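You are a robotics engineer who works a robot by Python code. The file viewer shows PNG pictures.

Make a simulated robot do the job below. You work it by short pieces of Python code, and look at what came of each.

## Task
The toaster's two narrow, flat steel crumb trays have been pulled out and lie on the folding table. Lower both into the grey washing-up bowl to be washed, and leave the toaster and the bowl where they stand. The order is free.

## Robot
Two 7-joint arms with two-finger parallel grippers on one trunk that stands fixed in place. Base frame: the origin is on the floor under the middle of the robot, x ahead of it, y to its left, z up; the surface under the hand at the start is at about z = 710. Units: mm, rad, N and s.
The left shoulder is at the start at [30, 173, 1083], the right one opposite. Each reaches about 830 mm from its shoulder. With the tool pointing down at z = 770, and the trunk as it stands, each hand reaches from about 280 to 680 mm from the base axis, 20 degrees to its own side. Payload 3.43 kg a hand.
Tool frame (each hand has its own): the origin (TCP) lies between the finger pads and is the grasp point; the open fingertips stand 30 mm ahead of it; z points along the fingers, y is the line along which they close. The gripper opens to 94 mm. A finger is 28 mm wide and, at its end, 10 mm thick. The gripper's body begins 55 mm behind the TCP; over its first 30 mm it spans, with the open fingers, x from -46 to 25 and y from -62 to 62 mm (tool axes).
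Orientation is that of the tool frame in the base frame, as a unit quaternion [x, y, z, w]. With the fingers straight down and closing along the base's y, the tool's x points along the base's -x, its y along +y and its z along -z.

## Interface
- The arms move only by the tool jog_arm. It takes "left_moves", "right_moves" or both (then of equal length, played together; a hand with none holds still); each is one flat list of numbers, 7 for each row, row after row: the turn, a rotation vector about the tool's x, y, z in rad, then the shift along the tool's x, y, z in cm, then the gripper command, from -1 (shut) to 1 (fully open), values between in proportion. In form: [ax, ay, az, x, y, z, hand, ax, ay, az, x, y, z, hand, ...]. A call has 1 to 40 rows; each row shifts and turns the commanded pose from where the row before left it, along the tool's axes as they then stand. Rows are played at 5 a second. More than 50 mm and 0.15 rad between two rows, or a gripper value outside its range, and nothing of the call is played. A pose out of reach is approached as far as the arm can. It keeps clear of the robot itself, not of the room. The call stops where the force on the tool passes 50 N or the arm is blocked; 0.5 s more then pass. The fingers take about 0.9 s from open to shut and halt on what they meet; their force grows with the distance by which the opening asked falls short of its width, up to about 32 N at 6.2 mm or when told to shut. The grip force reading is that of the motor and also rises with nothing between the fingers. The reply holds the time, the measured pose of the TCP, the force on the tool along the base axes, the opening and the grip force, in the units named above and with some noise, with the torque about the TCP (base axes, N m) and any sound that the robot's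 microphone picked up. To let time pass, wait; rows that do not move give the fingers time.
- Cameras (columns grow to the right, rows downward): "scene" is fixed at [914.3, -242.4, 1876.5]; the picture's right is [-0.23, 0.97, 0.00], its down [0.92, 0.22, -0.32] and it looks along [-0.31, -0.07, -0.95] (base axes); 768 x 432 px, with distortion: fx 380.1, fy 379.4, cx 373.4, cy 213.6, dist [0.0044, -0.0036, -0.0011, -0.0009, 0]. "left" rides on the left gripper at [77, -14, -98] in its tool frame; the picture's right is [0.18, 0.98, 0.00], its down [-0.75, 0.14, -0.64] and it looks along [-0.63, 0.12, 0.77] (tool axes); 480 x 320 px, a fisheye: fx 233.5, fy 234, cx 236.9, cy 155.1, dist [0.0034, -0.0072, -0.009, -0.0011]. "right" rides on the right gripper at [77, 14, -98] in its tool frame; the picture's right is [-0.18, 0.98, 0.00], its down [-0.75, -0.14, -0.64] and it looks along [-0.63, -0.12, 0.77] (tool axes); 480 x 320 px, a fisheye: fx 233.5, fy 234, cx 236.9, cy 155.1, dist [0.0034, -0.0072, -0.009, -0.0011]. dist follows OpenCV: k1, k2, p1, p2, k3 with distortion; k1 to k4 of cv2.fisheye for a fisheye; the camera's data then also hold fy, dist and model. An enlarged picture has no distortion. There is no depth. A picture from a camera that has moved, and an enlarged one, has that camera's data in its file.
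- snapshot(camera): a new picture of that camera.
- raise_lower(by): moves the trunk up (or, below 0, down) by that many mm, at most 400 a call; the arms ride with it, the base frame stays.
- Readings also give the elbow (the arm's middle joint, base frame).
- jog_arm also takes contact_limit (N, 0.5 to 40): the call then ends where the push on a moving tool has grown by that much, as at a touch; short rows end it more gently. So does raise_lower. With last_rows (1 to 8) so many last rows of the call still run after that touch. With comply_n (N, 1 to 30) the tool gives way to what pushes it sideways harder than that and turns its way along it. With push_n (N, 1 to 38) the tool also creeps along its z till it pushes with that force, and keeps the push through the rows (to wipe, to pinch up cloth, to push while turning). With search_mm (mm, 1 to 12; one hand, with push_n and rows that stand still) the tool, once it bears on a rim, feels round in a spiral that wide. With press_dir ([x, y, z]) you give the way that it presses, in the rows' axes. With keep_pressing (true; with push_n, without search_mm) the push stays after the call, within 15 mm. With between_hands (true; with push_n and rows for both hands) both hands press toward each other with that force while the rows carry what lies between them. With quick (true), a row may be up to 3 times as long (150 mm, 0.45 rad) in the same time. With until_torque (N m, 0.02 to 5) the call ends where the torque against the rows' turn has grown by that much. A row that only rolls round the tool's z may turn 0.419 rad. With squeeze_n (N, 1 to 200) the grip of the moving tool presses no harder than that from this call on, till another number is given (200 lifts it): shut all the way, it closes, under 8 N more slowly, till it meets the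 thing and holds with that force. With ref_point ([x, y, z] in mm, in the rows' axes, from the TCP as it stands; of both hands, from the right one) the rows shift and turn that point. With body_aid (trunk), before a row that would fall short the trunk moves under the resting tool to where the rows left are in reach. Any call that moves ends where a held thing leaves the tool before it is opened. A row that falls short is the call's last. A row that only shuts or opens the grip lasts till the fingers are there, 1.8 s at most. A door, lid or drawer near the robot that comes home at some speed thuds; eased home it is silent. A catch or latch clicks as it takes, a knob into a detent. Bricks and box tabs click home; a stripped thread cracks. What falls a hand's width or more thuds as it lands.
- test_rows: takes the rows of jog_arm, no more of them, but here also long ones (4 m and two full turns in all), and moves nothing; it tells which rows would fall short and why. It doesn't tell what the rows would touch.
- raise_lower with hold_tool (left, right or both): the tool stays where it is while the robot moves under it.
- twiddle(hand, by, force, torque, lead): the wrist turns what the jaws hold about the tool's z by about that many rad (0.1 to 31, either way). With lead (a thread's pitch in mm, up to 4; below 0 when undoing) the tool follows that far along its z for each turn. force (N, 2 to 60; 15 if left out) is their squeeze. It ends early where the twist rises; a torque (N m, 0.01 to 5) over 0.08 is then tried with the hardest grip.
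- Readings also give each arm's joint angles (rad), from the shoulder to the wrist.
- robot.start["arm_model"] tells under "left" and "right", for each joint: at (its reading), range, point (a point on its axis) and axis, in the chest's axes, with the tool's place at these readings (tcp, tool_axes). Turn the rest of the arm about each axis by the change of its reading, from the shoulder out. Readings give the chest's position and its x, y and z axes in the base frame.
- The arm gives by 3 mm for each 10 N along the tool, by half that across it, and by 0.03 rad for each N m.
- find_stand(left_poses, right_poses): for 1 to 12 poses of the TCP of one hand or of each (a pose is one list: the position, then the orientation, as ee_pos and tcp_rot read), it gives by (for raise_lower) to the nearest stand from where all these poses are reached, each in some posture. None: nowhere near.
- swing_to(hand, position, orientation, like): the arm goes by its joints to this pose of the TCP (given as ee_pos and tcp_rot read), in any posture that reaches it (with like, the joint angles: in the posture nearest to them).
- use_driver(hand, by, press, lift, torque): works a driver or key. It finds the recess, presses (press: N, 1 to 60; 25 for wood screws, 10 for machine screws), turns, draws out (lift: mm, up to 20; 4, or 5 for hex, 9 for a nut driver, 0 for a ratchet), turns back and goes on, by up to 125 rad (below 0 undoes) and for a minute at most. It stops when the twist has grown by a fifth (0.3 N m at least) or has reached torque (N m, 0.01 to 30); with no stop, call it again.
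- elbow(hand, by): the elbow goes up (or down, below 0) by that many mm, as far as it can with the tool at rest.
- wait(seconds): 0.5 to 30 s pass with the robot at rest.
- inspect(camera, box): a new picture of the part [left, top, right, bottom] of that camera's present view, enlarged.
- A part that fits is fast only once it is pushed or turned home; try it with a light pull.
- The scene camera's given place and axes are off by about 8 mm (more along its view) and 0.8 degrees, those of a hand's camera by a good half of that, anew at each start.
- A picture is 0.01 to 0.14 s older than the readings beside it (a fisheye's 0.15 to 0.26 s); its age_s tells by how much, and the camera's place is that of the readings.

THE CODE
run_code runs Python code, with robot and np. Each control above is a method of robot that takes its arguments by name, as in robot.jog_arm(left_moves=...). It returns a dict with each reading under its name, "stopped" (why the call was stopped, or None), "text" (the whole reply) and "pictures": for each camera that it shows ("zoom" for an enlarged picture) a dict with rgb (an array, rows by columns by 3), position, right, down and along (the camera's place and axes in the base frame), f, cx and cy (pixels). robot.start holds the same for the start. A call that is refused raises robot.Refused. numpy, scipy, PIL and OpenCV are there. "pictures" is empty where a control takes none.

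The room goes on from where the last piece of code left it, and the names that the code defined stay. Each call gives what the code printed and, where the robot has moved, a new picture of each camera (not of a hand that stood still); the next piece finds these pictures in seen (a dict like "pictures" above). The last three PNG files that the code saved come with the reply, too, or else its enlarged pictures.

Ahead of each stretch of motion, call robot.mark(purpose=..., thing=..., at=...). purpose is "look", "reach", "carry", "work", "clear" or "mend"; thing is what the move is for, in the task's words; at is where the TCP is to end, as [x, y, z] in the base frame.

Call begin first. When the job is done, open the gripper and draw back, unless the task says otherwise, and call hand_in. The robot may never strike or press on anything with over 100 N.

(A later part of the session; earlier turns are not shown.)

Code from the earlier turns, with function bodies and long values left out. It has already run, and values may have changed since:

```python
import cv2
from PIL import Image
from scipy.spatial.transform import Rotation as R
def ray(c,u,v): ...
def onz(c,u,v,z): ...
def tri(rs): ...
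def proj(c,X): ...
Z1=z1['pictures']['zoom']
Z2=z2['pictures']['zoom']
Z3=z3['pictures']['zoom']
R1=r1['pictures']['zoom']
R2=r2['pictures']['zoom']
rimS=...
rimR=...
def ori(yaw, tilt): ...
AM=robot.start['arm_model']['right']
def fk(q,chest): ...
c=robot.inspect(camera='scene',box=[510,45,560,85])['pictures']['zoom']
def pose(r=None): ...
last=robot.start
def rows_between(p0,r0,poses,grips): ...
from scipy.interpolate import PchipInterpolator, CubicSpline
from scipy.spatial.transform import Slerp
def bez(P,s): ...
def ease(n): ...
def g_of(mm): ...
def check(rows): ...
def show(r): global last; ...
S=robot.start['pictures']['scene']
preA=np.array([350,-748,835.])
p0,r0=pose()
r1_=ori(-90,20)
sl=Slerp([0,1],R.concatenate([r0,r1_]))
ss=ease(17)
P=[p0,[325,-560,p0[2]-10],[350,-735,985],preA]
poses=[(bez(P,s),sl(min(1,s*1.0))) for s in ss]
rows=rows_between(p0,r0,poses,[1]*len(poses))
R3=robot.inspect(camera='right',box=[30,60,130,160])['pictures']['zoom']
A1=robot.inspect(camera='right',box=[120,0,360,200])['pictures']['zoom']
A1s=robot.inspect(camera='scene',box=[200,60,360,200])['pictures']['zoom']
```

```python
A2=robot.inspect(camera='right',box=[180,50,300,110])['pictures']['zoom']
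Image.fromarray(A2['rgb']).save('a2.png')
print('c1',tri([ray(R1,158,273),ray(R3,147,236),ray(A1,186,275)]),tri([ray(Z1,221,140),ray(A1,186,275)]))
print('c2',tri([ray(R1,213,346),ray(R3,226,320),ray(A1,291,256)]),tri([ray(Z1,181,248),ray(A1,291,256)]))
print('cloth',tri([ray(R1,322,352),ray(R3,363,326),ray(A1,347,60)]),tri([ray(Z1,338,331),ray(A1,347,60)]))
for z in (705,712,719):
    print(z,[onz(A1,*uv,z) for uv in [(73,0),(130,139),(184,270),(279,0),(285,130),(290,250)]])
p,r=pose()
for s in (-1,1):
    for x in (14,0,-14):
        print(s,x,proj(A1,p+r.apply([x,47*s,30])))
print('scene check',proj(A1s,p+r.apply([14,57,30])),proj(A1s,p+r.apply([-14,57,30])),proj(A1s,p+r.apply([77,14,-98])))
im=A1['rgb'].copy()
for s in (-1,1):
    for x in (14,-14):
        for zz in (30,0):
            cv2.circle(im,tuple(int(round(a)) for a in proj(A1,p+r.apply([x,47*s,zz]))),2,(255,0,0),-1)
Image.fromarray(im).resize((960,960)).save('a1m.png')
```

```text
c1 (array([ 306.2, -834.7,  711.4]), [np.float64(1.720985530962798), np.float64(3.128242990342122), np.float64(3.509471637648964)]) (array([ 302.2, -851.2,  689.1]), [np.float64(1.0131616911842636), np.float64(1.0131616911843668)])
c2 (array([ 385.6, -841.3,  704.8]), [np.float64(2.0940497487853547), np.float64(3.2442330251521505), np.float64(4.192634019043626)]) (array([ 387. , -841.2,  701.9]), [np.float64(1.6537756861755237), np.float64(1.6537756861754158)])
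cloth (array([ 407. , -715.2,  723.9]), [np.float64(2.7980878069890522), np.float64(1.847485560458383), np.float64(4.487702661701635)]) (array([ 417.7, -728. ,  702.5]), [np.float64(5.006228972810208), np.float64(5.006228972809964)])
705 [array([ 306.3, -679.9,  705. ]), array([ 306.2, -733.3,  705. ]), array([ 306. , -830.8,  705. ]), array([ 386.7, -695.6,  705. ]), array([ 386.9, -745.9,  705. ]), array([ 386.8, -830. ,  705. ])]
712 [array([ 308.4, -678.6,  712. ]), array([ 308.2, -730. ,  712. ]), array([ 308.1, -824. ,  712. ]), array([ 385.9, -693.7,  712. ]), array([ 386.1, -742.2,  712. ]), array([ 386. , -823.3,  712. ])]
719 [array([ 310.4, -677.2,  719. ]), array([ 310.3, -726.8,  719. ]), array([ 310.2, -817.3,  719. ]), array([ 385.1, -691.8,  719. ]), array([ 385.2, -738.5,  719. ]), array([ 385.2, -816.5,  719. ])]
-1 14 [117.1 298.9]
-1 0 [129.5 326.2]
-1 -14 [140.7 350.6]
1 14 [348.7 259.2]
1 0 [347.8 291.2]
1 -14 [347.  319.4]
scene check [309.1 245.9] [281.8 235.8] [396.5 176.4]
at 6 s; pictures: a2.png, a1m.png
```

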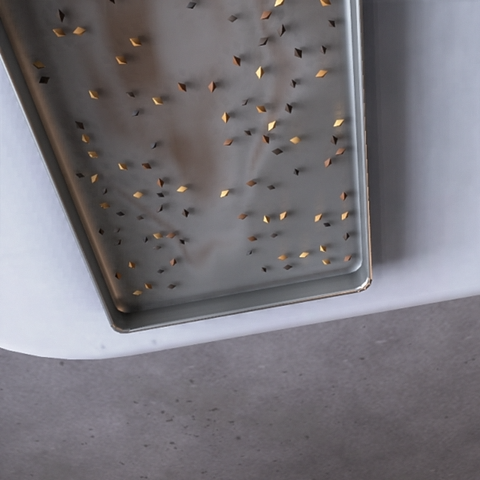

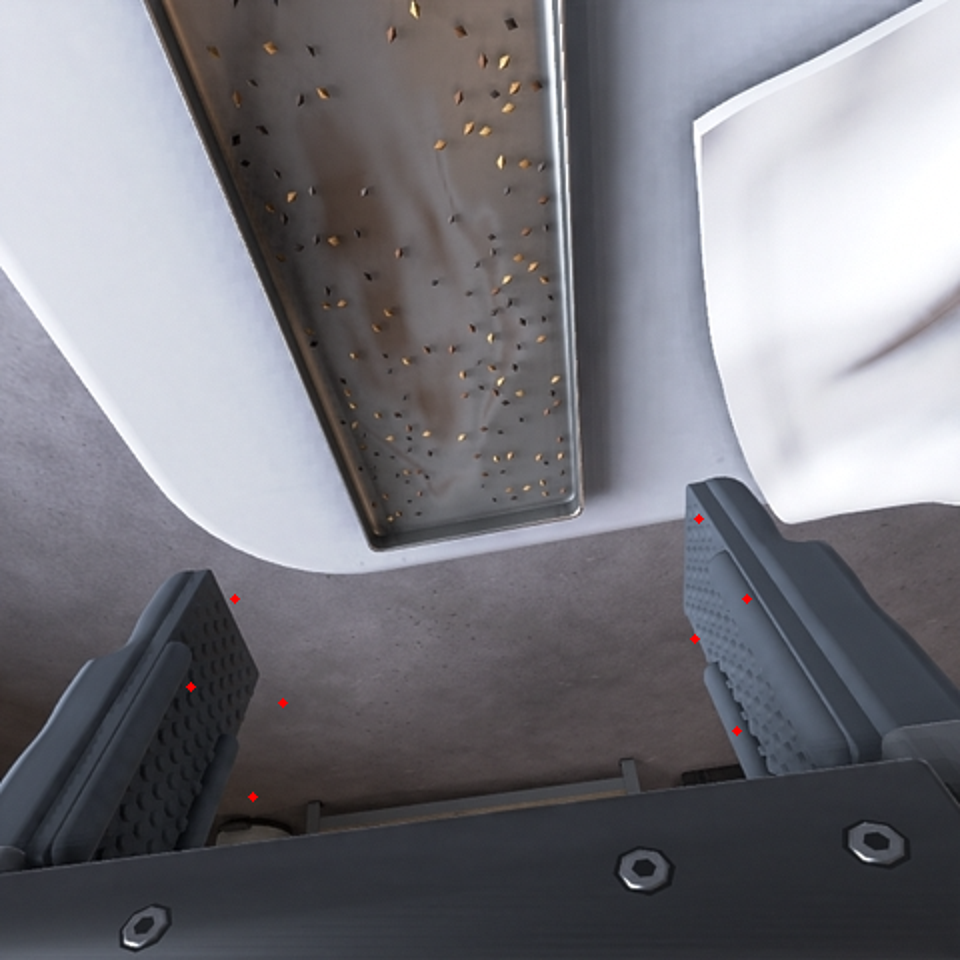

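```python
from scipy.optimize import least_squares
pT,rT=pose()
def corr(c,rt,x):
    d=dict(c); dR=R.from_rotvec(rt.apply(x[3:6]))
    d['position']=np.array(c['position'])+rt.apply(x[:3])
    for k in ('right','down','along'): d[k]=dR.apply(c[k])
    return d
def corrS(c,x): return corr(c,R.identity(),x)
tips=[([14,-47,30],(105,285)),([-14,-47,30],(129,335)),([14,47,30],(343,243)),([-14,47,30],(342,304))]
r00=R.from_quat([0,1,0,0])
def res(x):
    h=x[:6];s=x[6:12];X=x[12:].reshape(-1,3)
    a=corr(A1,rT,h);o=[]
    for t,uv in tips: o+=list((proj(a,pT+rT.apply(t))-uv)/2)
    obs=[(0,corr(R1,r00,h),(158,273)),(0,corr(R3,r00,h),(147,236)),(0,a,(185,276)),(0,corrS(Z1,s),(220,139)),
         (1,corr(R1,r00,h),(213,347)),(1,corr(R3,r00,h),(226,321)),(1,a,(291,257)),(1,corrS(Z1,s),(179,249)),
         (2,corr(R1,r00,h),(322,352)),(2,corr(R3,r00,h),(363,326)),(2,a,(347,60)),(2,corrS(Z1,s),(338,331))]
    for i,c,uv in obs: o+=list((proj(c,X[i])-uv)/2.5)
    o+=list((proj(corrS(A1s,s),pT+rT.apply([14,57,30]))-(307,249))/3)
    o+=list((proj(corrS(A1s,s),pT+rT.apply([-14,57,30]))-(279,239))/3)
    o+=list(h[:3]/4)+list(h[3:]/0.007)+list(s[:3]/7)+list(s[3:]/0.012)+[(X[0,2]-X[1,2])/1]
    return np.array(o)
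x0=np.r_[np.zeros(12),306,-835,712,386,-835,712,410,-725,705]
sol=least_squares(res,x0,x_scale=np.r_[[1]*3,[.001]*3,[1]*3,[.001]*3,[1]*9])
np.set_printoptions(precision=3)
print(sol.x[:12]);np.set_printoptions(precision=1);print(sol.x[12:].reshape(-1,3),sol.fun)
H=sol.x[:6];SC=sol.x[6:12]
a=corr(A1,rT,H)
for z in (705,712,719):
    print(z,[onz(a,*uv,z) for uv in [(73,0),(130,139),(184,270),(279,0),(285,130),(290,250)]])
print('cloth',[onz(a,*uv,708) for uv in [(347,60),(351,130),(362,200)]])
zt=sol.x[14]
print([onz(corrS(Z1,SC),*uv,zt) for uv in [(221,140),(180,247),(512,198),(477,311)]])
print([onz(corrS(Z2,SC),*uv,zt) for uv in [(330,66),(447,91),(326,94),(441,118),(257,378),(374,404)]])
print([onz(corrS(Z3,SC),*uv,845) for uv in rimS])
```

```text
[-6.876  3.25  -0.824  0.005 -0.002  0.002  0.465 -0.405  0.429  0.001
  0.002 -0.005]
[[ 311.7 -832.5  719.1]
 [ 388.3 -832.5  719.2]
 [ 416.8 -725.6  714.5]] [ 0.2 -0.7  1.   1.5 -0.5 -0.7 -0.4  0.7 -0.3  0.7 -0.3 -0.7  0.9 -0.3
  0.5 -0.2  0.   0.3 -0.  -0.4  0.3 -0.2 -0.1 -0.2  0.1  0.4 -0.2 -0.2
 -0.1  0.   0.1  0.1 -0.6  0.3 -0.4  0.3 -1.7  0.8 -0.2  0.7 -0.2  0.4
  0.1 -0.1  0.1  0.1  0.2 -0.4 -0. ]
705 [array([ 307.7, -686.9,  705. ]), array([ 307.2, -741.2,  705. ]), array([ 306.7, -840.6,  705. ]), array([ 389.4, -703. ,  705. ]), array([ 389.4, -754.2,  705. ]), array([ 389. , -839.8,  705. ])]
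712 [array([ 309.8, -685.5,  712. ]), array([ 309.3, -737.9,  712. ]), array([ 308.8, -833.8,  712. ]), array([ 388.6, -701.1,  712. ]), array([ 388.6, -750.5,  712. ]), array([ 388.2, -833.1,  712. ])]
719 [array([ 311.8, -684.1,  719. ]), array([ 311.4, -734.6,  719. ]), array([ 310.9, -827. ,  719. ]), array([ 387.8, -699.2,  719. ]), array([ 387.8, -746.7,  719. ]), array([ 387.4, -826.3,  719. ])]
cloth [array([ 418.6, -728.2,  708. ]), array([ 423.9, -760.1,  708. ]), array([ 435.9, -805.7,  708. ])]
[array([ 312.7, -832.3,  719.1]), array([ 387.1, -832.1,  719.1]), array([ 311.3, -650.2,  719.1]), array([ 388. , -648.6,  719.1])]
[array([ 641.7, -350.8,  719.1]), array([ 640.8, -273.2,  719.1]), array([ 660.3, -348.9,  719.1]), array([ 659. , -273.1,  719.1]), array([ 843.4, -347.9,  719.1]), array([ 842.3, -274.3,  719.1])]
[array([ 225.8, -512.6,  845. ]), array([ 226. , -390.8,  845. ]), array([ 236.2, -268.9,  845. ]), array([ 300.2, -218.5,  845. ]), array([ 397.2, -218.5,  845. ]), array([ 501.1, -226.3,  845. ]), array([ 548.1, -280.8,  845. ]), array([ 552.9, -399.4,  845. ]), array([ 544.7, -523.2,  845. ]), array([ 480.8, -580.3,  845. ]), array([ 395.1, -581.3,  845. ]), array([ 293.3, -580.7,  845. ])]
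at 6 s; pictures: none, as the robot has not moved
```

```python
gA=np.array([349.6,-742,743.]); rA=ori(-90,20)
robot.mark(purpose='reach',thing='crumb tray beside the cloth',at=list(map(float,gA)))
p0,r0=pose()
tgt=gA+[0,0,7]
poses=[(p0+(tgt-p0)*s,rA) for s in ease(6)]
show(robot.jog_arm(right_moves=rows_between(p0,r0,poses,[1]*6)))
p0,r0=pose()
if last['stopped'] is None:
    poses=[(np.array([gA[0],gA[1],z]),rA) for z in np.arange(p0[2]-1.5,737,-1.5)]
    poses.append((poses[-1][0]+[0,0,1.5],rA))
    show(robot.jog_arm(right_moves=rows_between(p0,r0,poses,[1]*len(poses)),contact_limit=3,last_rows=1))
A3=robot.inspect(camera='right',box=[100,0,380,200])['pictures']['zoom']
A3s=robot.inspect(camera='scene',box=[225,85,335,175])['pictures']['zoom']
```

```text
time: 7.4
left_ee_pos: [428.0, -33.0, 1033.6]
left_tcp_rot: [-0.001, 1.0, 0.0, 0.001]
left_wrist_force: [0.1, -0.4, 0.3]
left_torque: [0.0, -0.01, 0.0]
left_finger_gap: 94.2
left_gripper_force: 0.1
left_joint angles: [-0.623, 0.557, 0.002, 1.391, -0.286, 1.408, 0.702]
left_elbow: [192.3, 152.0, 1252.4]
right_ee_pos: [349.1, -740.1, 748.7]
right_tcp_rot: [0.696, 0.696, -0.125, 0.122]
right_wrist_force: [0.2, 0.6, -0.9]
right_torque: [-0.05, 0.01, 0.04]
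right_finger_gap: 94.1
right_gripper_force: 0.1
right_joint angles: [0.785, 0.953, -0.485, 0.869, 0.009, 0.775, 0.609]
right_elbow: [215.1, -423.1, 1053.1]
right joints allow a turn about the tool's z of: [2.618, -4.014]
trunk travel left (down, up): [-90.0, 320.0]
chest position: [-0.8, -0.4, 973.1]
chest axes: [[1.0, 0.0, 0.0001], [0.0, 1.0, 0.0], [-0.0001, 0.0, 1.0]]
time: 9.6
left_ee_pos: [428.0, -33.0, 1033.5]
left_tcp_rot: [-0.001, 1.0, 0.0, 0.001]
left_wrist_force: [-0.9, -0.8, -0.1]
left_torque: [0.03, 0.01, 0.03]
left_finger_gap: 94.2
left_gripper_force: 0.0
left_joint angles: [-0.623, 0.559, 0.002, 1.391, -0.286, 1.408, 0.702]
left_elbow: [192.3, 152.0, 1252.4]
right_ee_pos: [349.4, -742.6, 743.4]
right_tcp_rot: [0.696, 0.696, -0.125, 0.122]
right_wrist_force: [-0.9, 0.0, 1.0]
right_torque: [0.01, 0.02, 0.0]
right_finger_gap: 94.1
right_gripper_force: 0.1
right_joint angles: [0.792, 0.97, -0.483, 0.846, 0.012, 0.78, 0.609]
right_elbow: [216.2, -427.2, 1047.1]
right joints allow a turn about the tool's z of: [2.618, -4.014]
a touch in row 7; it went on from row 8
trunk travel left (down, up): [-90.0, 320.0]
chest position: [-0.8, -0.4, 973.1]
chest axes: [[1.0, 0.0, 0.0], [0.0, 1.0, 0.0], [0.0, 0.0, 1.0]]
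at 10 s; pictures: scene, right, 063_zoom.png, 064_zoom.png
```

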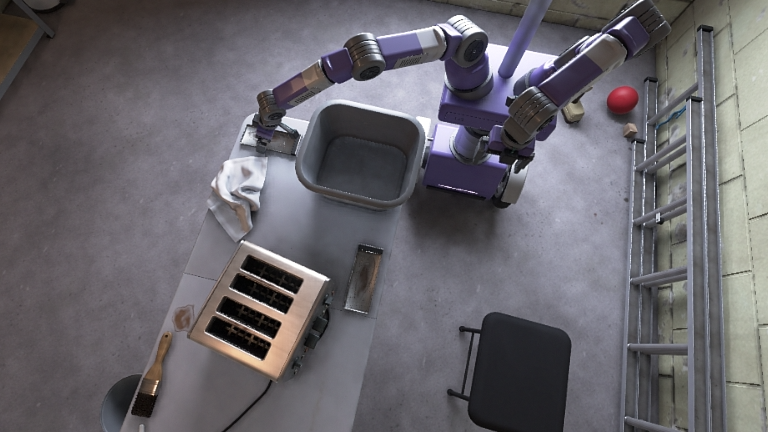

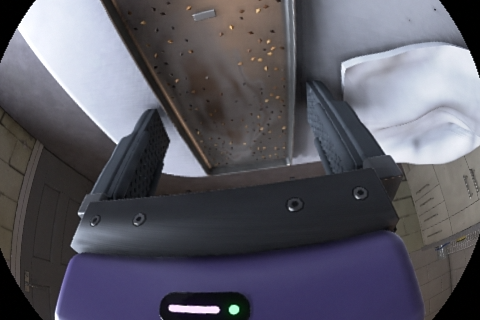

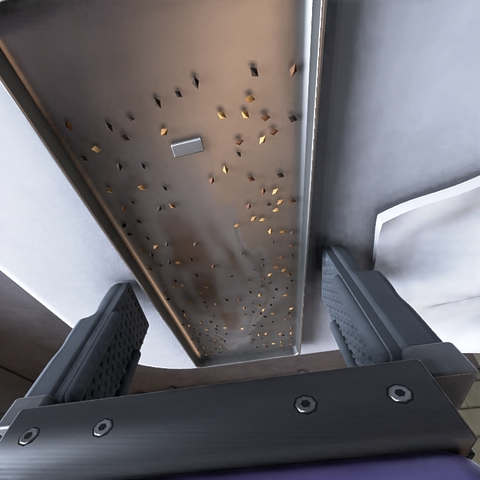

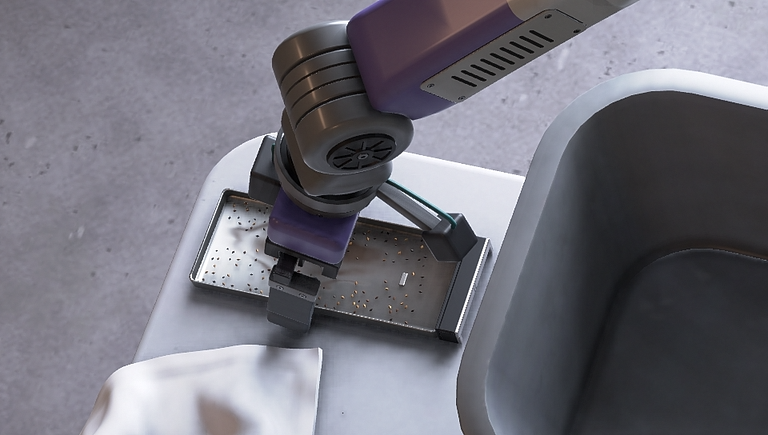

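```python
show(robot.jog_arm(right_moves=[0,0,0,0,0,0,-1],squeeze_n=22))
A4=robot.inspect(camera='right',box=[100,0,380,200])['pictures']['zoom']
```

```text
time: 11.6
left_ee_pos: [428.0, -33.0, 1033.5]
left_tcp_rot: [-0.001, 1.0, 0.0, 0.001]
left_wrist_force: [0.7, 0.9, 0.0]
left_mean force: [-0.16, -0.08, -0.01]
left_torque: [0.02, 0.0, -0.01]
left_finger_gap: 94.2
left_gripper_force: 0.0
left_joint angles: [-0.623, 0.559, 0.002, 1.391, -0.286, 1.408, 0.702]
left_elbow: [192.3, 152.0, 1252.4]
right_ee_pos: [349.3, -742.7, 743.7]
right_tcp_rot: [0.696, 0.696, -0.124, 0.123]
right_wrist_force: [0.3, 0.6, -0.6]
right_mean force: [-0.03, 0.12, 0.08]
right_torque: [-0.01, 0.0, 0.03]
right_finger_gap: 77.7
right_gripper_force: 18.3
right_joint angles: [0.794, 0.967, -0.48, 0.85, 0.014, 0.777, 0.607]
right_elbow: [218.4, -426.4, 1043.7]
right joints allow a turn about the tool's z of: [2.618, -4.014]
trunk travel left (down, up): [-90.0, 320.0]
chest position: [-0.8, -0.4, 973.1]
chest axes: [[1.0, 0.0, 0.0], [0.0, 1.0, 0.0], [0.0, 0.0, 1.0]]
at 12 s; pictures: scene, right, 067_zoom.png
```

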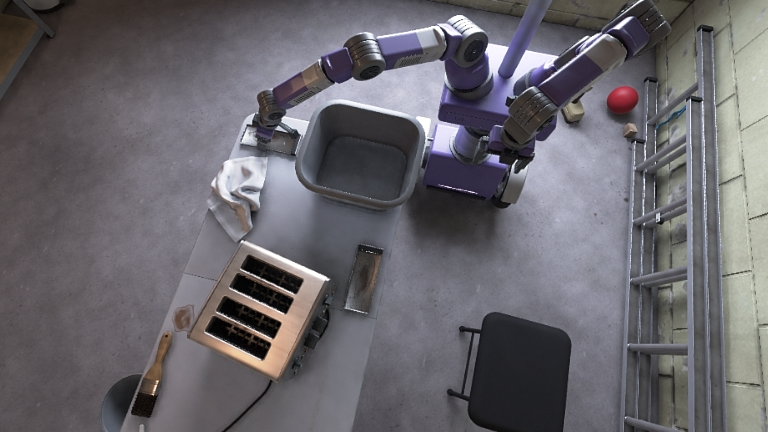

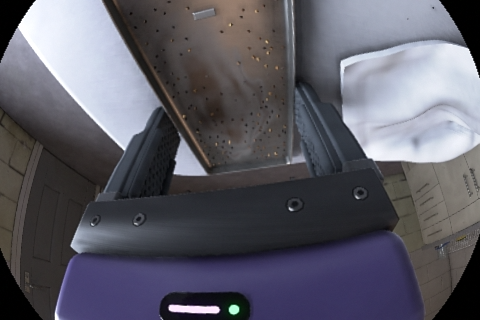

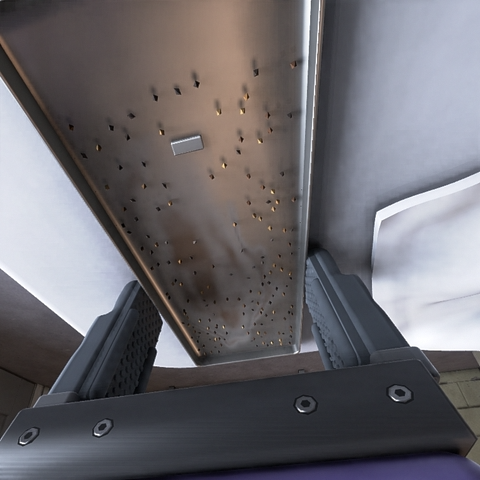

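```python
placeA=np.array([340,-410,747.])
robot.mark(purpose='carry',thing='crumb tray beside the cloth',at=list(map(float,placeA)))
p0,r0=pose()
tgt=np.array([349,-740,850.])
poses=[(p0+(tgt-p0)*s,rA) for s in ease(7)]
show(robot.jog_arm(right_moves=rows_between(p0,r0,poses,[-1]*7)))
A5=robot.inspect(camera='right',box=[100,0,380,200])['pictures']['zoom']
A5s=robot.inspect(camera='scene',box=[205,75,335,185])['pictures']['zoom']
```

```text
time: 13.4
left_ee_pos: [428.0, -33.0, 1033.5]
left_tcp_rot: [-0.001, 1.0, 0.0, 0.001]
left_wrist_force: [-0.6, 0.3, -0.5]
left_torque: [0.0, 0.0, -0.02]
left_finger_gap: 94.2
left_gripper_force: 0.1
left_joint angles: [-0.623, 0.559, 0.002, 1.391, -0.286, 1.408, 0.702]
left_elbow: [192.3, 152.0, 1252.4]
right_ee_pos: [349.3, -741.2, 851.9]
right_tcp_rot: [0.697, 0.697, -0.121, 0.12]
right_wrist_force: [-1.1, -1.5, -0.3]
right_torque: [0.0, 0.01, 0.02]
right_finger_gap: 77.7
right_gripper_force: 18.6
right_joint angles: [0.745, 0.803, -0.499, 0.82, -0.007, 0.976, 0.578]
right_elbow: [206.8, -414.3, 1098.7]
right joints allow a turn about the tool's z of: [2.618, -3.84]
trunk travel left (down, up): [-90.0, 320.0]
chest position: [-0.8, -0.4, 973.1]
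chest axes: [[1.0, 0.0, 0.0], [0.0, 1.0, 0.0001], [0.0, -0.0001, 1.0]]
at 13 s; pictures: scene, right, 070_zoom.png, 071_zoom.png
```

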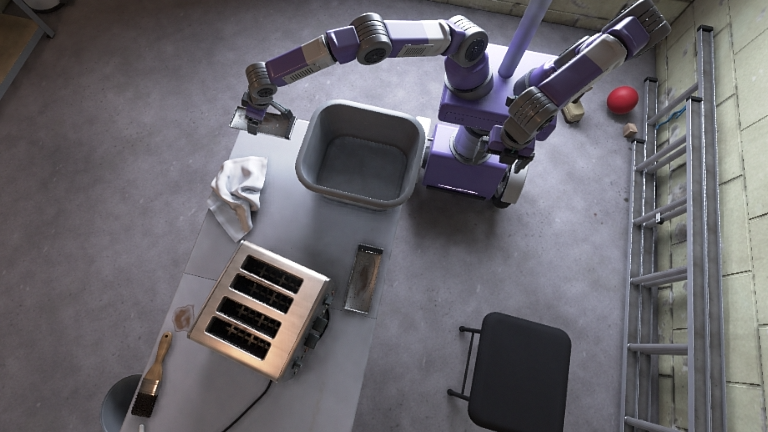

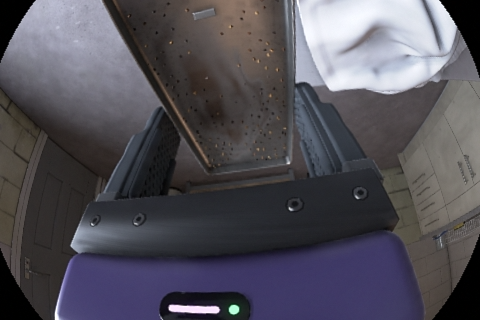

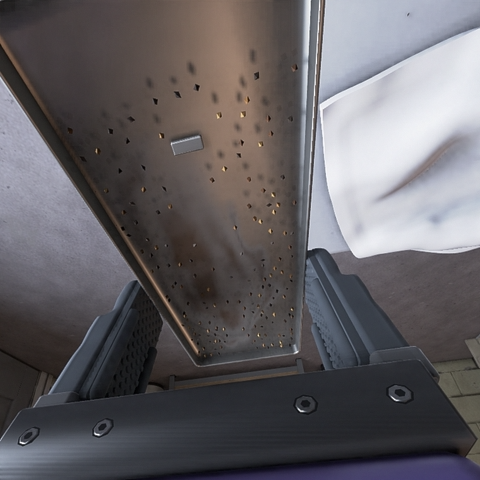

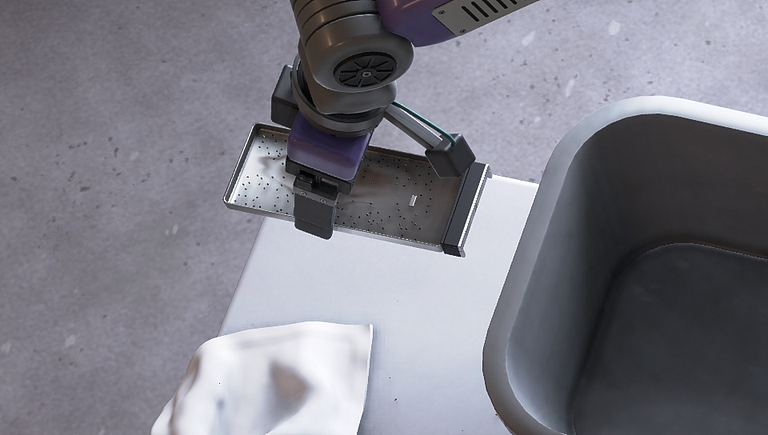

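```python
c=corr(R2,r00,H)
print([onz(c,*uv,714) for uv in [(157,190),(175,157),(240,140),(305,128),(340,145),(352,190),(352,250),(325,293),(270,303),(220,307),(190,285),(170,240)]])
print([onz(corrS(Z3,SC),*uv,714) for uv in [(330,166),(400,181),(470,198),(515,235),(513,280),(500,335),(285,178),(255,230),(232,300)]])
print('rim',[onz(c,*uv,846) for uv in rimR])
print('inner',[onz(c,*uv,848) for uv in [(88,200),(105,160),(150,142),(250,122),(340,105),(385,125),(402,170),(397,240),(280,364)]])
def spline_path(W,n):
    W=np.array(W,float);d=np.r_[0,np.cumsum(np.linalg.norm(np.diff(W,axis=0),axis=1))]
    f=PchipInterpolator(d,W);u=np.linspace(0,d[-1],600);Q=f(u)
    L=np.r_[0,np.cumsum(np.linalg.norm(np.diff(Q,axis=0),axis=1))]
    s=ease(n)
    return [f(np.interp(x*L[-1],L,u)) for x in s],s
p0,r0=pose()
placeA=np.array([341,-412,747.])
W=[p0,[349,-728,895],[348,-680,922],[345,-560,926],[342,-460,915],[341,-420,875],[341,-412,820],[341,-412,762]]
pts,s=spline_path(W,22)
rows=rows_between(p0,r0,[(p,rA) for p in pts],[-1]*len(pts))
print(check(rows))
for p in pts: print(p,'tray y',round(p[1]-90),round(p[1]+110),'bottom',round(p[2]-34))
print(robot.test_rows(right_moves=rows)['text'])
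```

```text
[array([ 309.6, -527.9,  714. ]), array([ 276.8, -488.5,  714. ]), array([ 274.7, -399.3,  714. ]), array([ 277.8, -315.7,  714. ]), array([ 304.1, -273.4,  714. ]), array([ 360.3, -259.7,  714. ]), array([ 446.1, -262.2,  714. ]), array([ 512.8, -309.6,  714. ]), array([ 514.5, -405.6,  714. ]), array([ 506.1, -493.9,  714. ]), array([ 456.1, -531.6,  714. ]), array([ 378.7, -536.3,  714. ])]
[array([ 277.7, -477.2,  714. ]), array([ 278.4, -399.7,  714. ]), array([ 281.5, -322.4,  714. ]), array([ 313.6, -267.1,  714. ]), array([ 365.1, -258.8,  714. ]), array([ 428.6, -259.5,  714. ]), array([ 302.6, -520.6,  714. ]), array([ 369.7, -535.5,  714. ]), array([ 452.7, -537.5,  714. ])]
rim [array([ 281.6, -574.1,  846. ]), array([ 250. , -545.7,  846. ]), array([ 231.8, -503.8,  846. ]), array([ 232.7, -415.9,  846. ]), array([ 235.1, -307.6,  846. ]), array([ 244.6, -265. ,  846. ]), array([ 269.5, -233.8,  846. ]), array([ 312.6, -215.5,  846. ]), array([ 370.3, -213. ,  846. ]), array([ 554.7, -524. ,  846. ]), array([ 559.1, -397.9,  846. ]), array([ 556.6, -292.4,  846. ]), array([ 385.8, -586.2,  846. ]), array([ 322.6, -583.3,  846. ])]
inner [array([ 284.5, -556.3,  848. ]), array([ 254.5, -520.5,  848. ]), array([ 248.9, -470.8,  848. ]), array([ 251.7, -373.8,  848. ]), array([ 254.8, -291.8,  848. ]), array([ 277.2, -251.7,  848. ]), array([ 317.5, -233.9,  848. ]), array([ 387.5, -234.8,  848. ]), array([ 543.7, -395.3,  848. ])]
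(22, np.float64(0.007), np.float64(32.0))
[ 349.3 -740.8  857.8] tray y -831 -631 bottom 824
[ 349.2 -739.1  868.3] tray y -829 -629 bottom 834
[ 349.1 -734.6  882.5] tray y -825 -625 bottom 848
[ 348.9 -725.2  898.6] tray y -815 -615 bottom 865
[ 348.6 -708.   912.2] tray y -798 -598 bottom 878
[ 348.1 -684.9  921.3] tray y -775 -575 bottom 887
[ 347.5 -657.8  923.5] tray y -748 -548 bottom 889
[ 346.8 -628.7  924.8] tray y -719 -519 bottom 891
[ 346.  -598.1  925.6] tray y -688 -488 bottom 892
[ 345.2 -566.6  926. ] tray y -657 -457 bottom 892
[ 344.3 -534.6  925.3] tray y -625 -425 bottom 891
[ 343.3 -502.8  922.5] tray y -593 -393 bottom 888
[ 342.3 -471.6  917.6] tray y -562 -362 bottom 884
[ 341.6 -443.7  906.3] tray y -534 -334 bottom 872
[ 341.1 -424.4  884.7] tray y -514 -314 bottom 851
[ 341.  -416.1  858.8] tray y -506 -306 bottom 825
[ 341.  -412.6  834.2] tray y -503 -303 bottom 800
[ 341.  -412.   812.2] tray y -502 -302 bottom 778
[ 341.  -412.   793.5] tray y -502 -302 bottom 759
[ 341.  -412.   778.6] tray y -502 -302 bottom 745
[ 341.  -412.   767.9] tray y -502 -302 bottom 734
[ 341. -412.  762.] tray y -502 -302 bottom 728
every row is in reach
at 13 s; pictures: scene
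```

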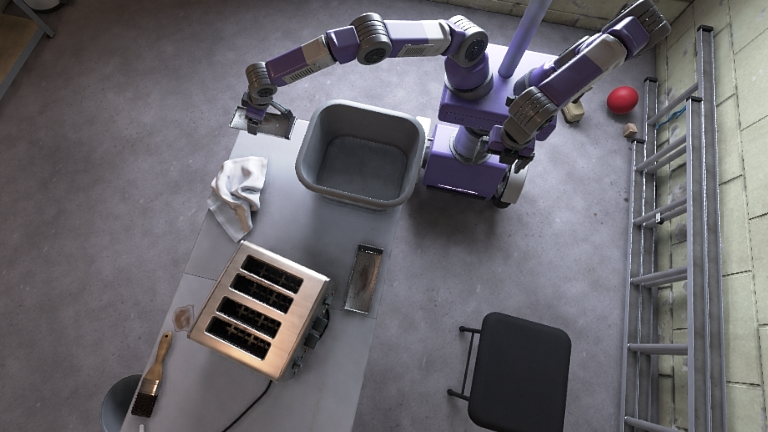

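```python
p0,r0=pose()
placeA=np.array([343,-410,747.])
robot.mark(purpose='carry',thing='crumb tray beside the cloth',at=list(map(float,placeA)))
W=[p0,[349,-728,895],[348,-680,922],[346,-560,926],[344,-460,915],[343,-418,875],[343,-410,820],[343,-410,760]]
pts,s=spline_path(W,22)
rows=rows_between(p0,r0,[(p,rA) for p in pts],[-1]*len(pts))
show(robot.jog_arm(right_moves=rows))
if last['stopped'] is None and abs(last['right_finger_gap']-77.7)<1.5:
    p0,r0=pose()
    poses=[(np.array([placeA[0],placeA[1],z]),rA) for z in np.arange(p0[2]-1.5,738,-1.5)]
    show(robot.jog_arm(right_moves=rows_between(p0,r0,poses,[-1]*len(poses)),contact_limit=2.5))
A6=robot.inspect(camera='right',box=[60,0,420,220])['pictures']['zoom']
A6s=robot.inspect(camera='scene',box=[280,70,450,220])['pictures']['zoom']
```

```text
time: 14.9
left_ee_pos: [427.9, -32.8, 1033.5]
left_tcp_rot: [-0.001, 1.0, 0.0, 0.001]
left_wrist_force: [-0.5, 0.5, -0.4]
left_torque: [-0.01, -0.03, 0.02]
left_finger_gap: 94.2
left_gripper_force: 0.0
left_joint angles: [-0.623, 0.557, 0.002, 1.391, -0.286, 1.408, 0.702]
left_elbow: [192.3, 152.0, 1252.4]
right_ee_pos: [349.1, -725.4, 895.0]
right_tcp_rot: [0.696, 0.697, -0.123, 0.123]
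right_wrist_force: [0.1, 0.0, 0.7]
right_torque: [-0.03, -0.04, -0.05]
right_finger_gap: 64.5
right_gripper_force: 0.2
right_joint angles: [0.674, 0.7, -0.525, 0.897, -0.042, 1.005, 0.595]
right_elbow: [200.7, -398.1, 1133.0]
right joints allow a turn about the tool's z of: [2.618, -3.84]
trunk travel left (down, up): [-90.0, 320.0]
chest position: [-0.9, -0.1, 973.0]
chest axes: [[1.0, 0.0, 0.0001], [0.0, 1.0, -0.0004], [-0.0001, 0.0004, 1.0]]
heard: thud
stopped in row 6 (right hand): the held thing left the tool; the commanded pose is now the measured one
at 16 s; pictures: scene, right, 076_zoom.png, 077_zoom.png
```

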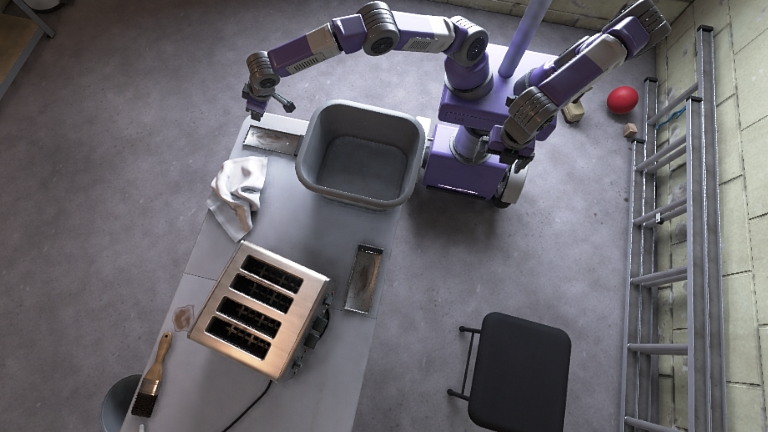

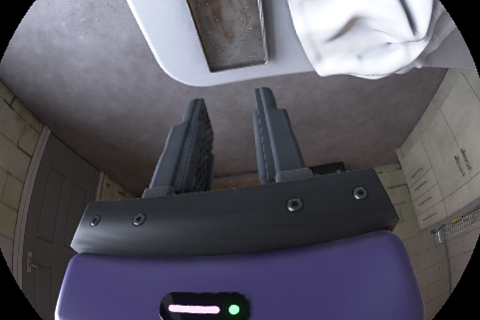

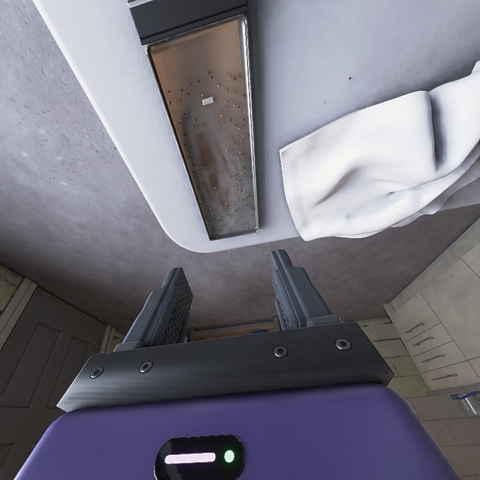

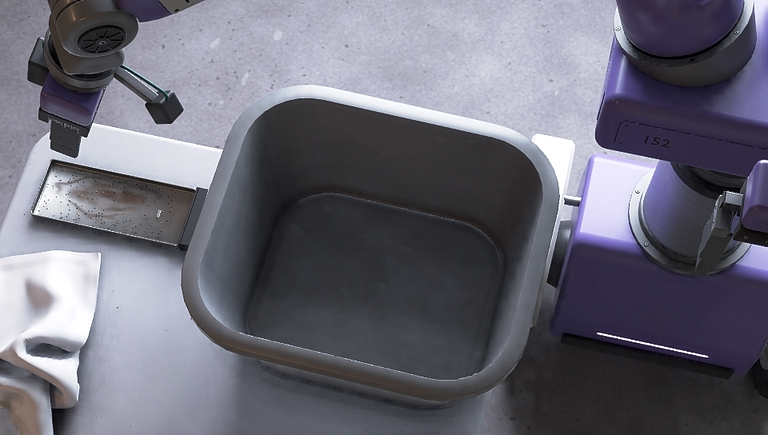

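```python
p,r=pose()
N1=robot.inspect(camera='right',box=[150,0,310,110])['pictures']['zoom']
N2=robot.inspect(camera='scene',box=[225,100,325,175])['pictures']['zoom']
N3=robot.inspect(camera='scene',box=[280,85,450,220])['pictures']['zoom']
def gray(c): return cv2.cvtColor(c['rgb'],cv2.COLOR_RGB2GRAY).astype(np.float32)
print('bowl shift px',cv2.phaseCorrelate(gray(Z3)[30:420,210:590],gray(N3)[30:420,210:590]))
Image.fromarray(N1['rgb']).resize((960,960),Image.LANCZOS).save('n1.png')
Image.fromarray(N2['rgb']).save('n2.png')
Image.fromarray(np.hstack([cv2.resize(x['rgb'][200:400,90:370],None,fx=2.4,fy=2.4,interpolation=cv2.INTER_CUBIC) for x in (A4,A5)])).save('cmp.png')
```

```text
bowl shift px ((-7.974560895718241e-05, 0.0073028795520713174), 0.9630610438187918)
at 17 s; pictures: n1.png, n2.png, cmp.png
```

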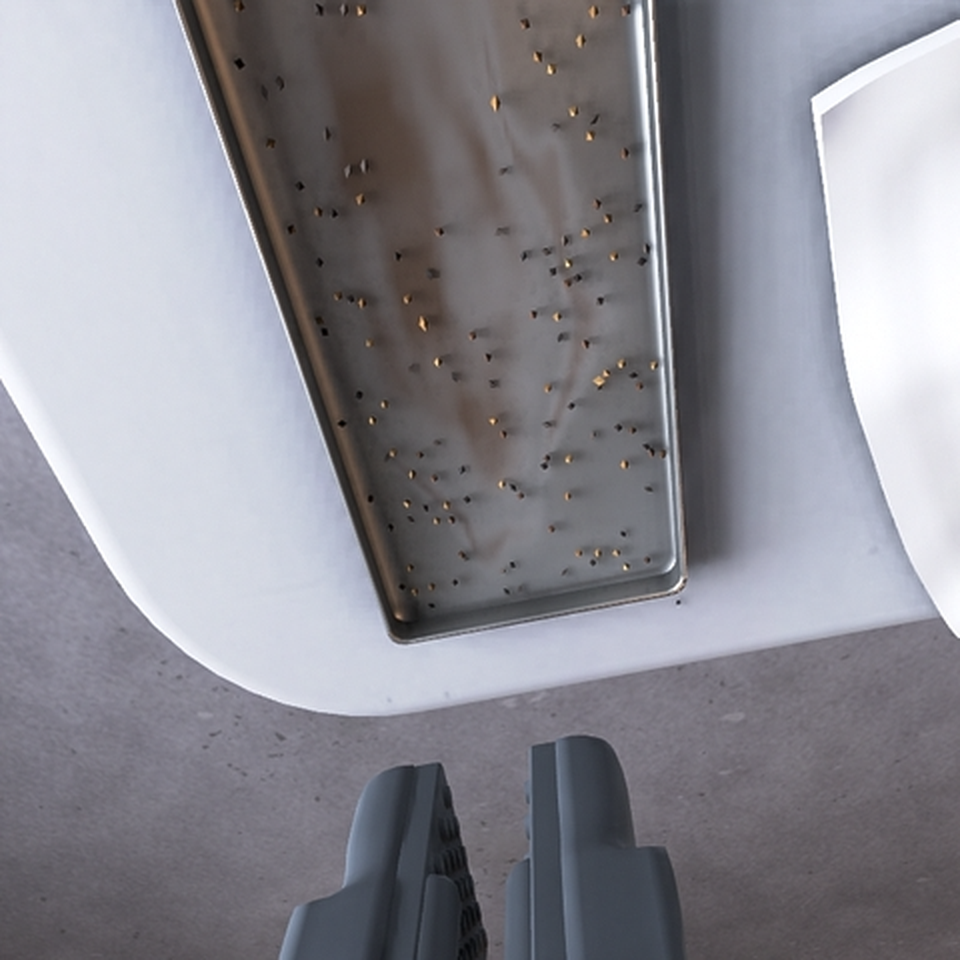

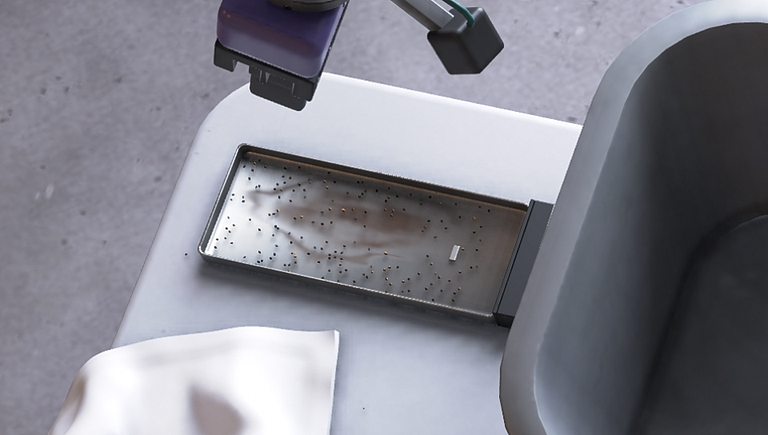

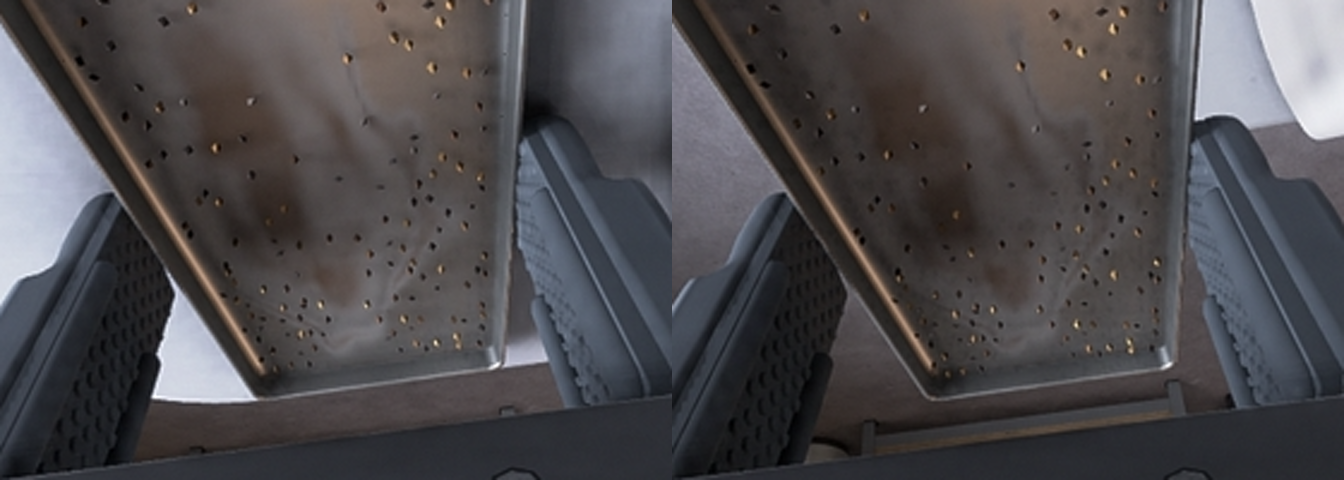

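```python
a=corr(N1,r,H); sc=corrS(N2,SC)
print('hand',[onz(a,u/2,v/2,719) for u,v in [(172,0),(280,320),(388,635),(658,0),(672,290),(687,582)]])
print('scene',[onz(sc,*uv,719) for uv in [(240,143),(198,251),(529,205),(494,315)]])
print('old',[onz(corrS(Z1,SC),*uv,719) for uv in [(221,140),(180,247),(510,199),(476,311)]])
def onx(c,u,v,x):
    p_,d=ray(c,u,v); return p_+d*(x-p_[0])/d[0]
for uv in [(428,35),(448,74),(482,73),(504,46),(484,8)]:
    print(uv,[r.inv().apply(onx(sc,*uv,x)-p) for x in (355,366,377)])
print(p,r.as_quat())
for y,t in ((-725,10),(-730,12),(-735,12),(-730,14)):
    print(y,t,robot.test_rows(right_moves=rows_between(p,r,[(np.array([350,y,800.]),ori(-90,t)),(np.array([350,y,740.]),ori(-90,t)),(np.array([350,y+5,900.]),ori(-90,t))],[1,1,1]))['text'])
```

```text
hand [array([ 310.8, -689.6,  719. ]), array([ 310.3, -739.2,  719. ]), array([ 309.8, -817.4,  719. ]), array([ 388.9, -705.1,  719. ]), array([ 388.2, -749.9,  719. ]), array([ 387.4, -818.7,  719. ])]
scene [array([ 312. , -820.5,  719. ]), array([ 387.2, -820.9,  719. ]), array([ 313.5, -639. ,  719. ]), array([ 388.2, -638.2,  719. ])]
old [array([ 312.6, -832.4,  719. ]), array([ 387. , -832.2,  719. ]), array([ 312.1, -651.2,  719. ]), array([ 388.1, -649.3,  719. ])]
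(428, 35) [array([ 66. ,   6. , -84.9]), array([  67. ,   17. , -104.6]), array([  68. ,   28. , -124.3])]
(448, 74) [array([ 79.9,   6. , -55.3]), array([ 80.6,  17. , -75.6]), array([ 81.3,  28. , -95.9])]
(482, 73) [array([ 95.6,   6.1, -69. ]), array([ 96. ,  17.1, -89. ]), array([  96.4,   28.1, -109.1])]
(504, 46) [array([ 101.8,    6.1, -102. ]), array([ 102.1,   17.1, -121.4]), array([ 102.4,   28.1, -140.8])]
(484, 8) [array([  88. ,    6.1, -128.5]), array([  88.5,   17.1, -147.4]), array([  89.1,   28.1, -166.2])]
[ 349.1 -725.4  895. ] [ 0.7  0.7 -0.1  0.1]
-725 10 every row is in reach
-730 12 every row is in reach
-735 12 every row is in reach
-730 14 every row is in reach
at 17 s; pictures: scene, right
```

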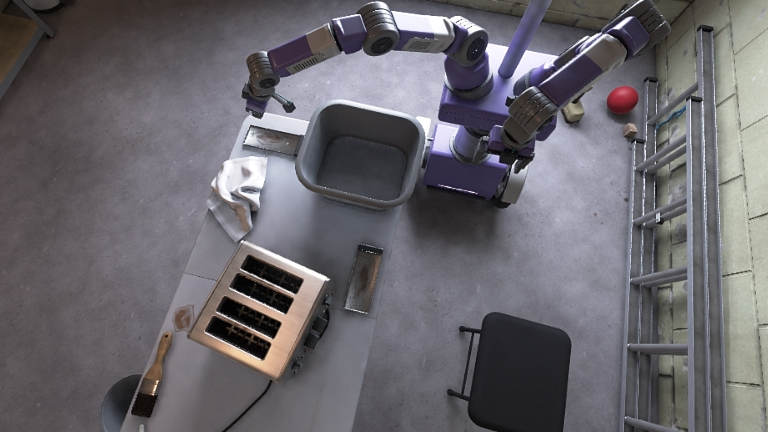

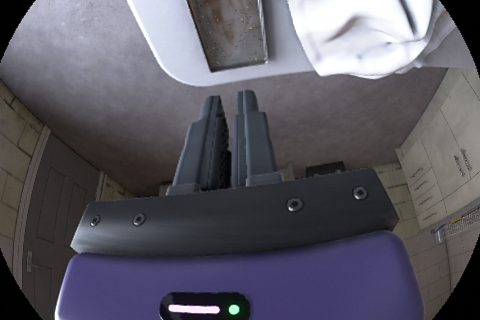

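```python
gA=np.array([349.5,-724,741.5]); rA=ori(-90.3,10)
robot.mark(purpose='mend',thing='crumb tray that fell back on the table',at=list(map(float,gA)))
p0,r0=pose()
sl=Slerp([0,1],R.concatenate([r0,rA]))
tgt=gA+[0,0,7]
ss=ease(10)
poses=[(p0+(tgt-p0)*s,sl(min(1,s*1.8))) for s in ss]
for p,r in poses: print(p,p+r.apply([102,17,-112]))
show(robot.jog_arm(right_moves=rows_between(p0,r0,poses,[1]*len(poses))))
p0,r0=pose()
if last['stopped'] is None and last['right_finger_gap']>92:
    poses=[(np.array([gA[0],gA[1],z]),rA) for z in np.arange(p0[2]-1.2,736,-1.2)]
    poses.append((poses[-1][0]+[0,0,0.8],rA))
    show(robot.jog_arm(right_moves=rows_between(p0,r0,poses,[1]*len(poses)),contact_limit=3,last_rows=1))
A3=robot.inspect(camera='right',box=[100,0,380,200])['pictures']['zoom']
A3s=robot.inspect(camera='scene',box=[225,85,335,175])['pictures']['zoom']
```

```text
[ 349.1 -725.3  889.3] [ 366.  -592.   961.2]
[ 349.1 -725.2  877.7] [ 366.2 -593.8  952.9]
[ 349.2 -725.1  861.5] [ 366.4 -596.3  941.3]
[ 349.2 -724.9  842.4] [ 366.6 -599.6  927.4]
[ 349.3 -724.7  821.8] [ 366.9 -603.3  912.2]
[ 349.4 -724.5  801.1] [ 367.  -604.7  893.7]
[ 349.4 -724.3  782. ] [ 367.  -604.5  874.6]
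[ 349.5 -724.2  765.8] [ 367.1 -604.4  858.4]
[ 349.5 -724.1  754.2] [ 367.1 -604.2  846.8]
[ 349.5 -724.   748.5] [ 367.1 -604.2  841.1]
time: 19.1
left_ee_pos: [428.0, -33.1, 1033.5]
left_tcp_rot: [-0.001, 1.0, 0.0, 0.001]
left_wrist_force: [-0.3, 0.7, 0.5]
left_torque: [-0.02, -0.03, 0.01]
left_finger_gap: 94.2
left_gripper_force: 0.1
left_joint angles: [-0.623, 0.557, 0.002, 1.391, -0.286, 1.408, 0.702]
left_elbow: [192.3, 152.0, 1252.4]
right_ee_pos: [349.5, -724.3, 748.3]
right_tcp_rot: [0.705, 0.703, -0.063, 0.063]
right_wrist_force: [0.4, 0.0, 0.2]
right_torque: [-0.02, -0.01, -0.03]
right_finger_gap: 93.4
right_gripper_force: 0.0
right_joint angles: [0.855, 1.002, -0.415, 0.702, 0.086, 1.016, 0.539]
right_elbow: [208.9, -436.5, 1033.5]
right joints allow a turn about the tool's z of: [2.618, -3.84]
trunk travel left (down, up): [-90.0, 320.0]
chest position: [-0.8, -0.5, 973.1]
chest axes: [[1.0, 0.0, 0.0], [0.0, 1.0, 0.0001], [0.0, -0.0001, 1.0]]
time: 21.7
left_ee_pos: [428.0, -33.0, 1033.5]
left_tcp_rot: [-0.001, 1.0, 0.0, 0.001]
left_wrist_force: [-0.1, 0.4, 0.0]
left_torque: [0.02, -0.01, -0.01]
left_finger_gap: 94.2
left_gripper_force: 0.1
left_joint angles: [-0.623, 0.559, 0.002, 1.391, -0.286, 1.408, 0.702]
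left_elbow: [192.3, 152.0, 1252.4]
right_ee_pos: [349.2, -725.2, 742.5]
right_tcp_rot: [0.708, 0.7, -0.064, 0.063]
right_wrist_force: [0.7, 0.3, -0.3]
right_torque: [-0.01, 0.03, -0.01]
right_finger_gap: 93.4
right_gripper_force: 0.0
right_joint angles: [0.857, 1.011, -0.417, 0.696, 0.087, 1.011, 0.55]
right_elbow: [207.1, -437.8, 1030.6]
right joints allow a turn about the tool's z of: [2.618, -3.84]
a touch in row 8; it went on from row 11
trunk travel left (down, up): [-90.0, 320.0]
chest position: [-0.8, -0.4, 973.1]
chest axes: [[1.0, 0.0, 0.0], [0.0, 1.0, 0.0], [0.0, 0.0, 1.0]]
at 22 s; pictures: scene, right, 089_zoom.png, 090_zoom.png
```

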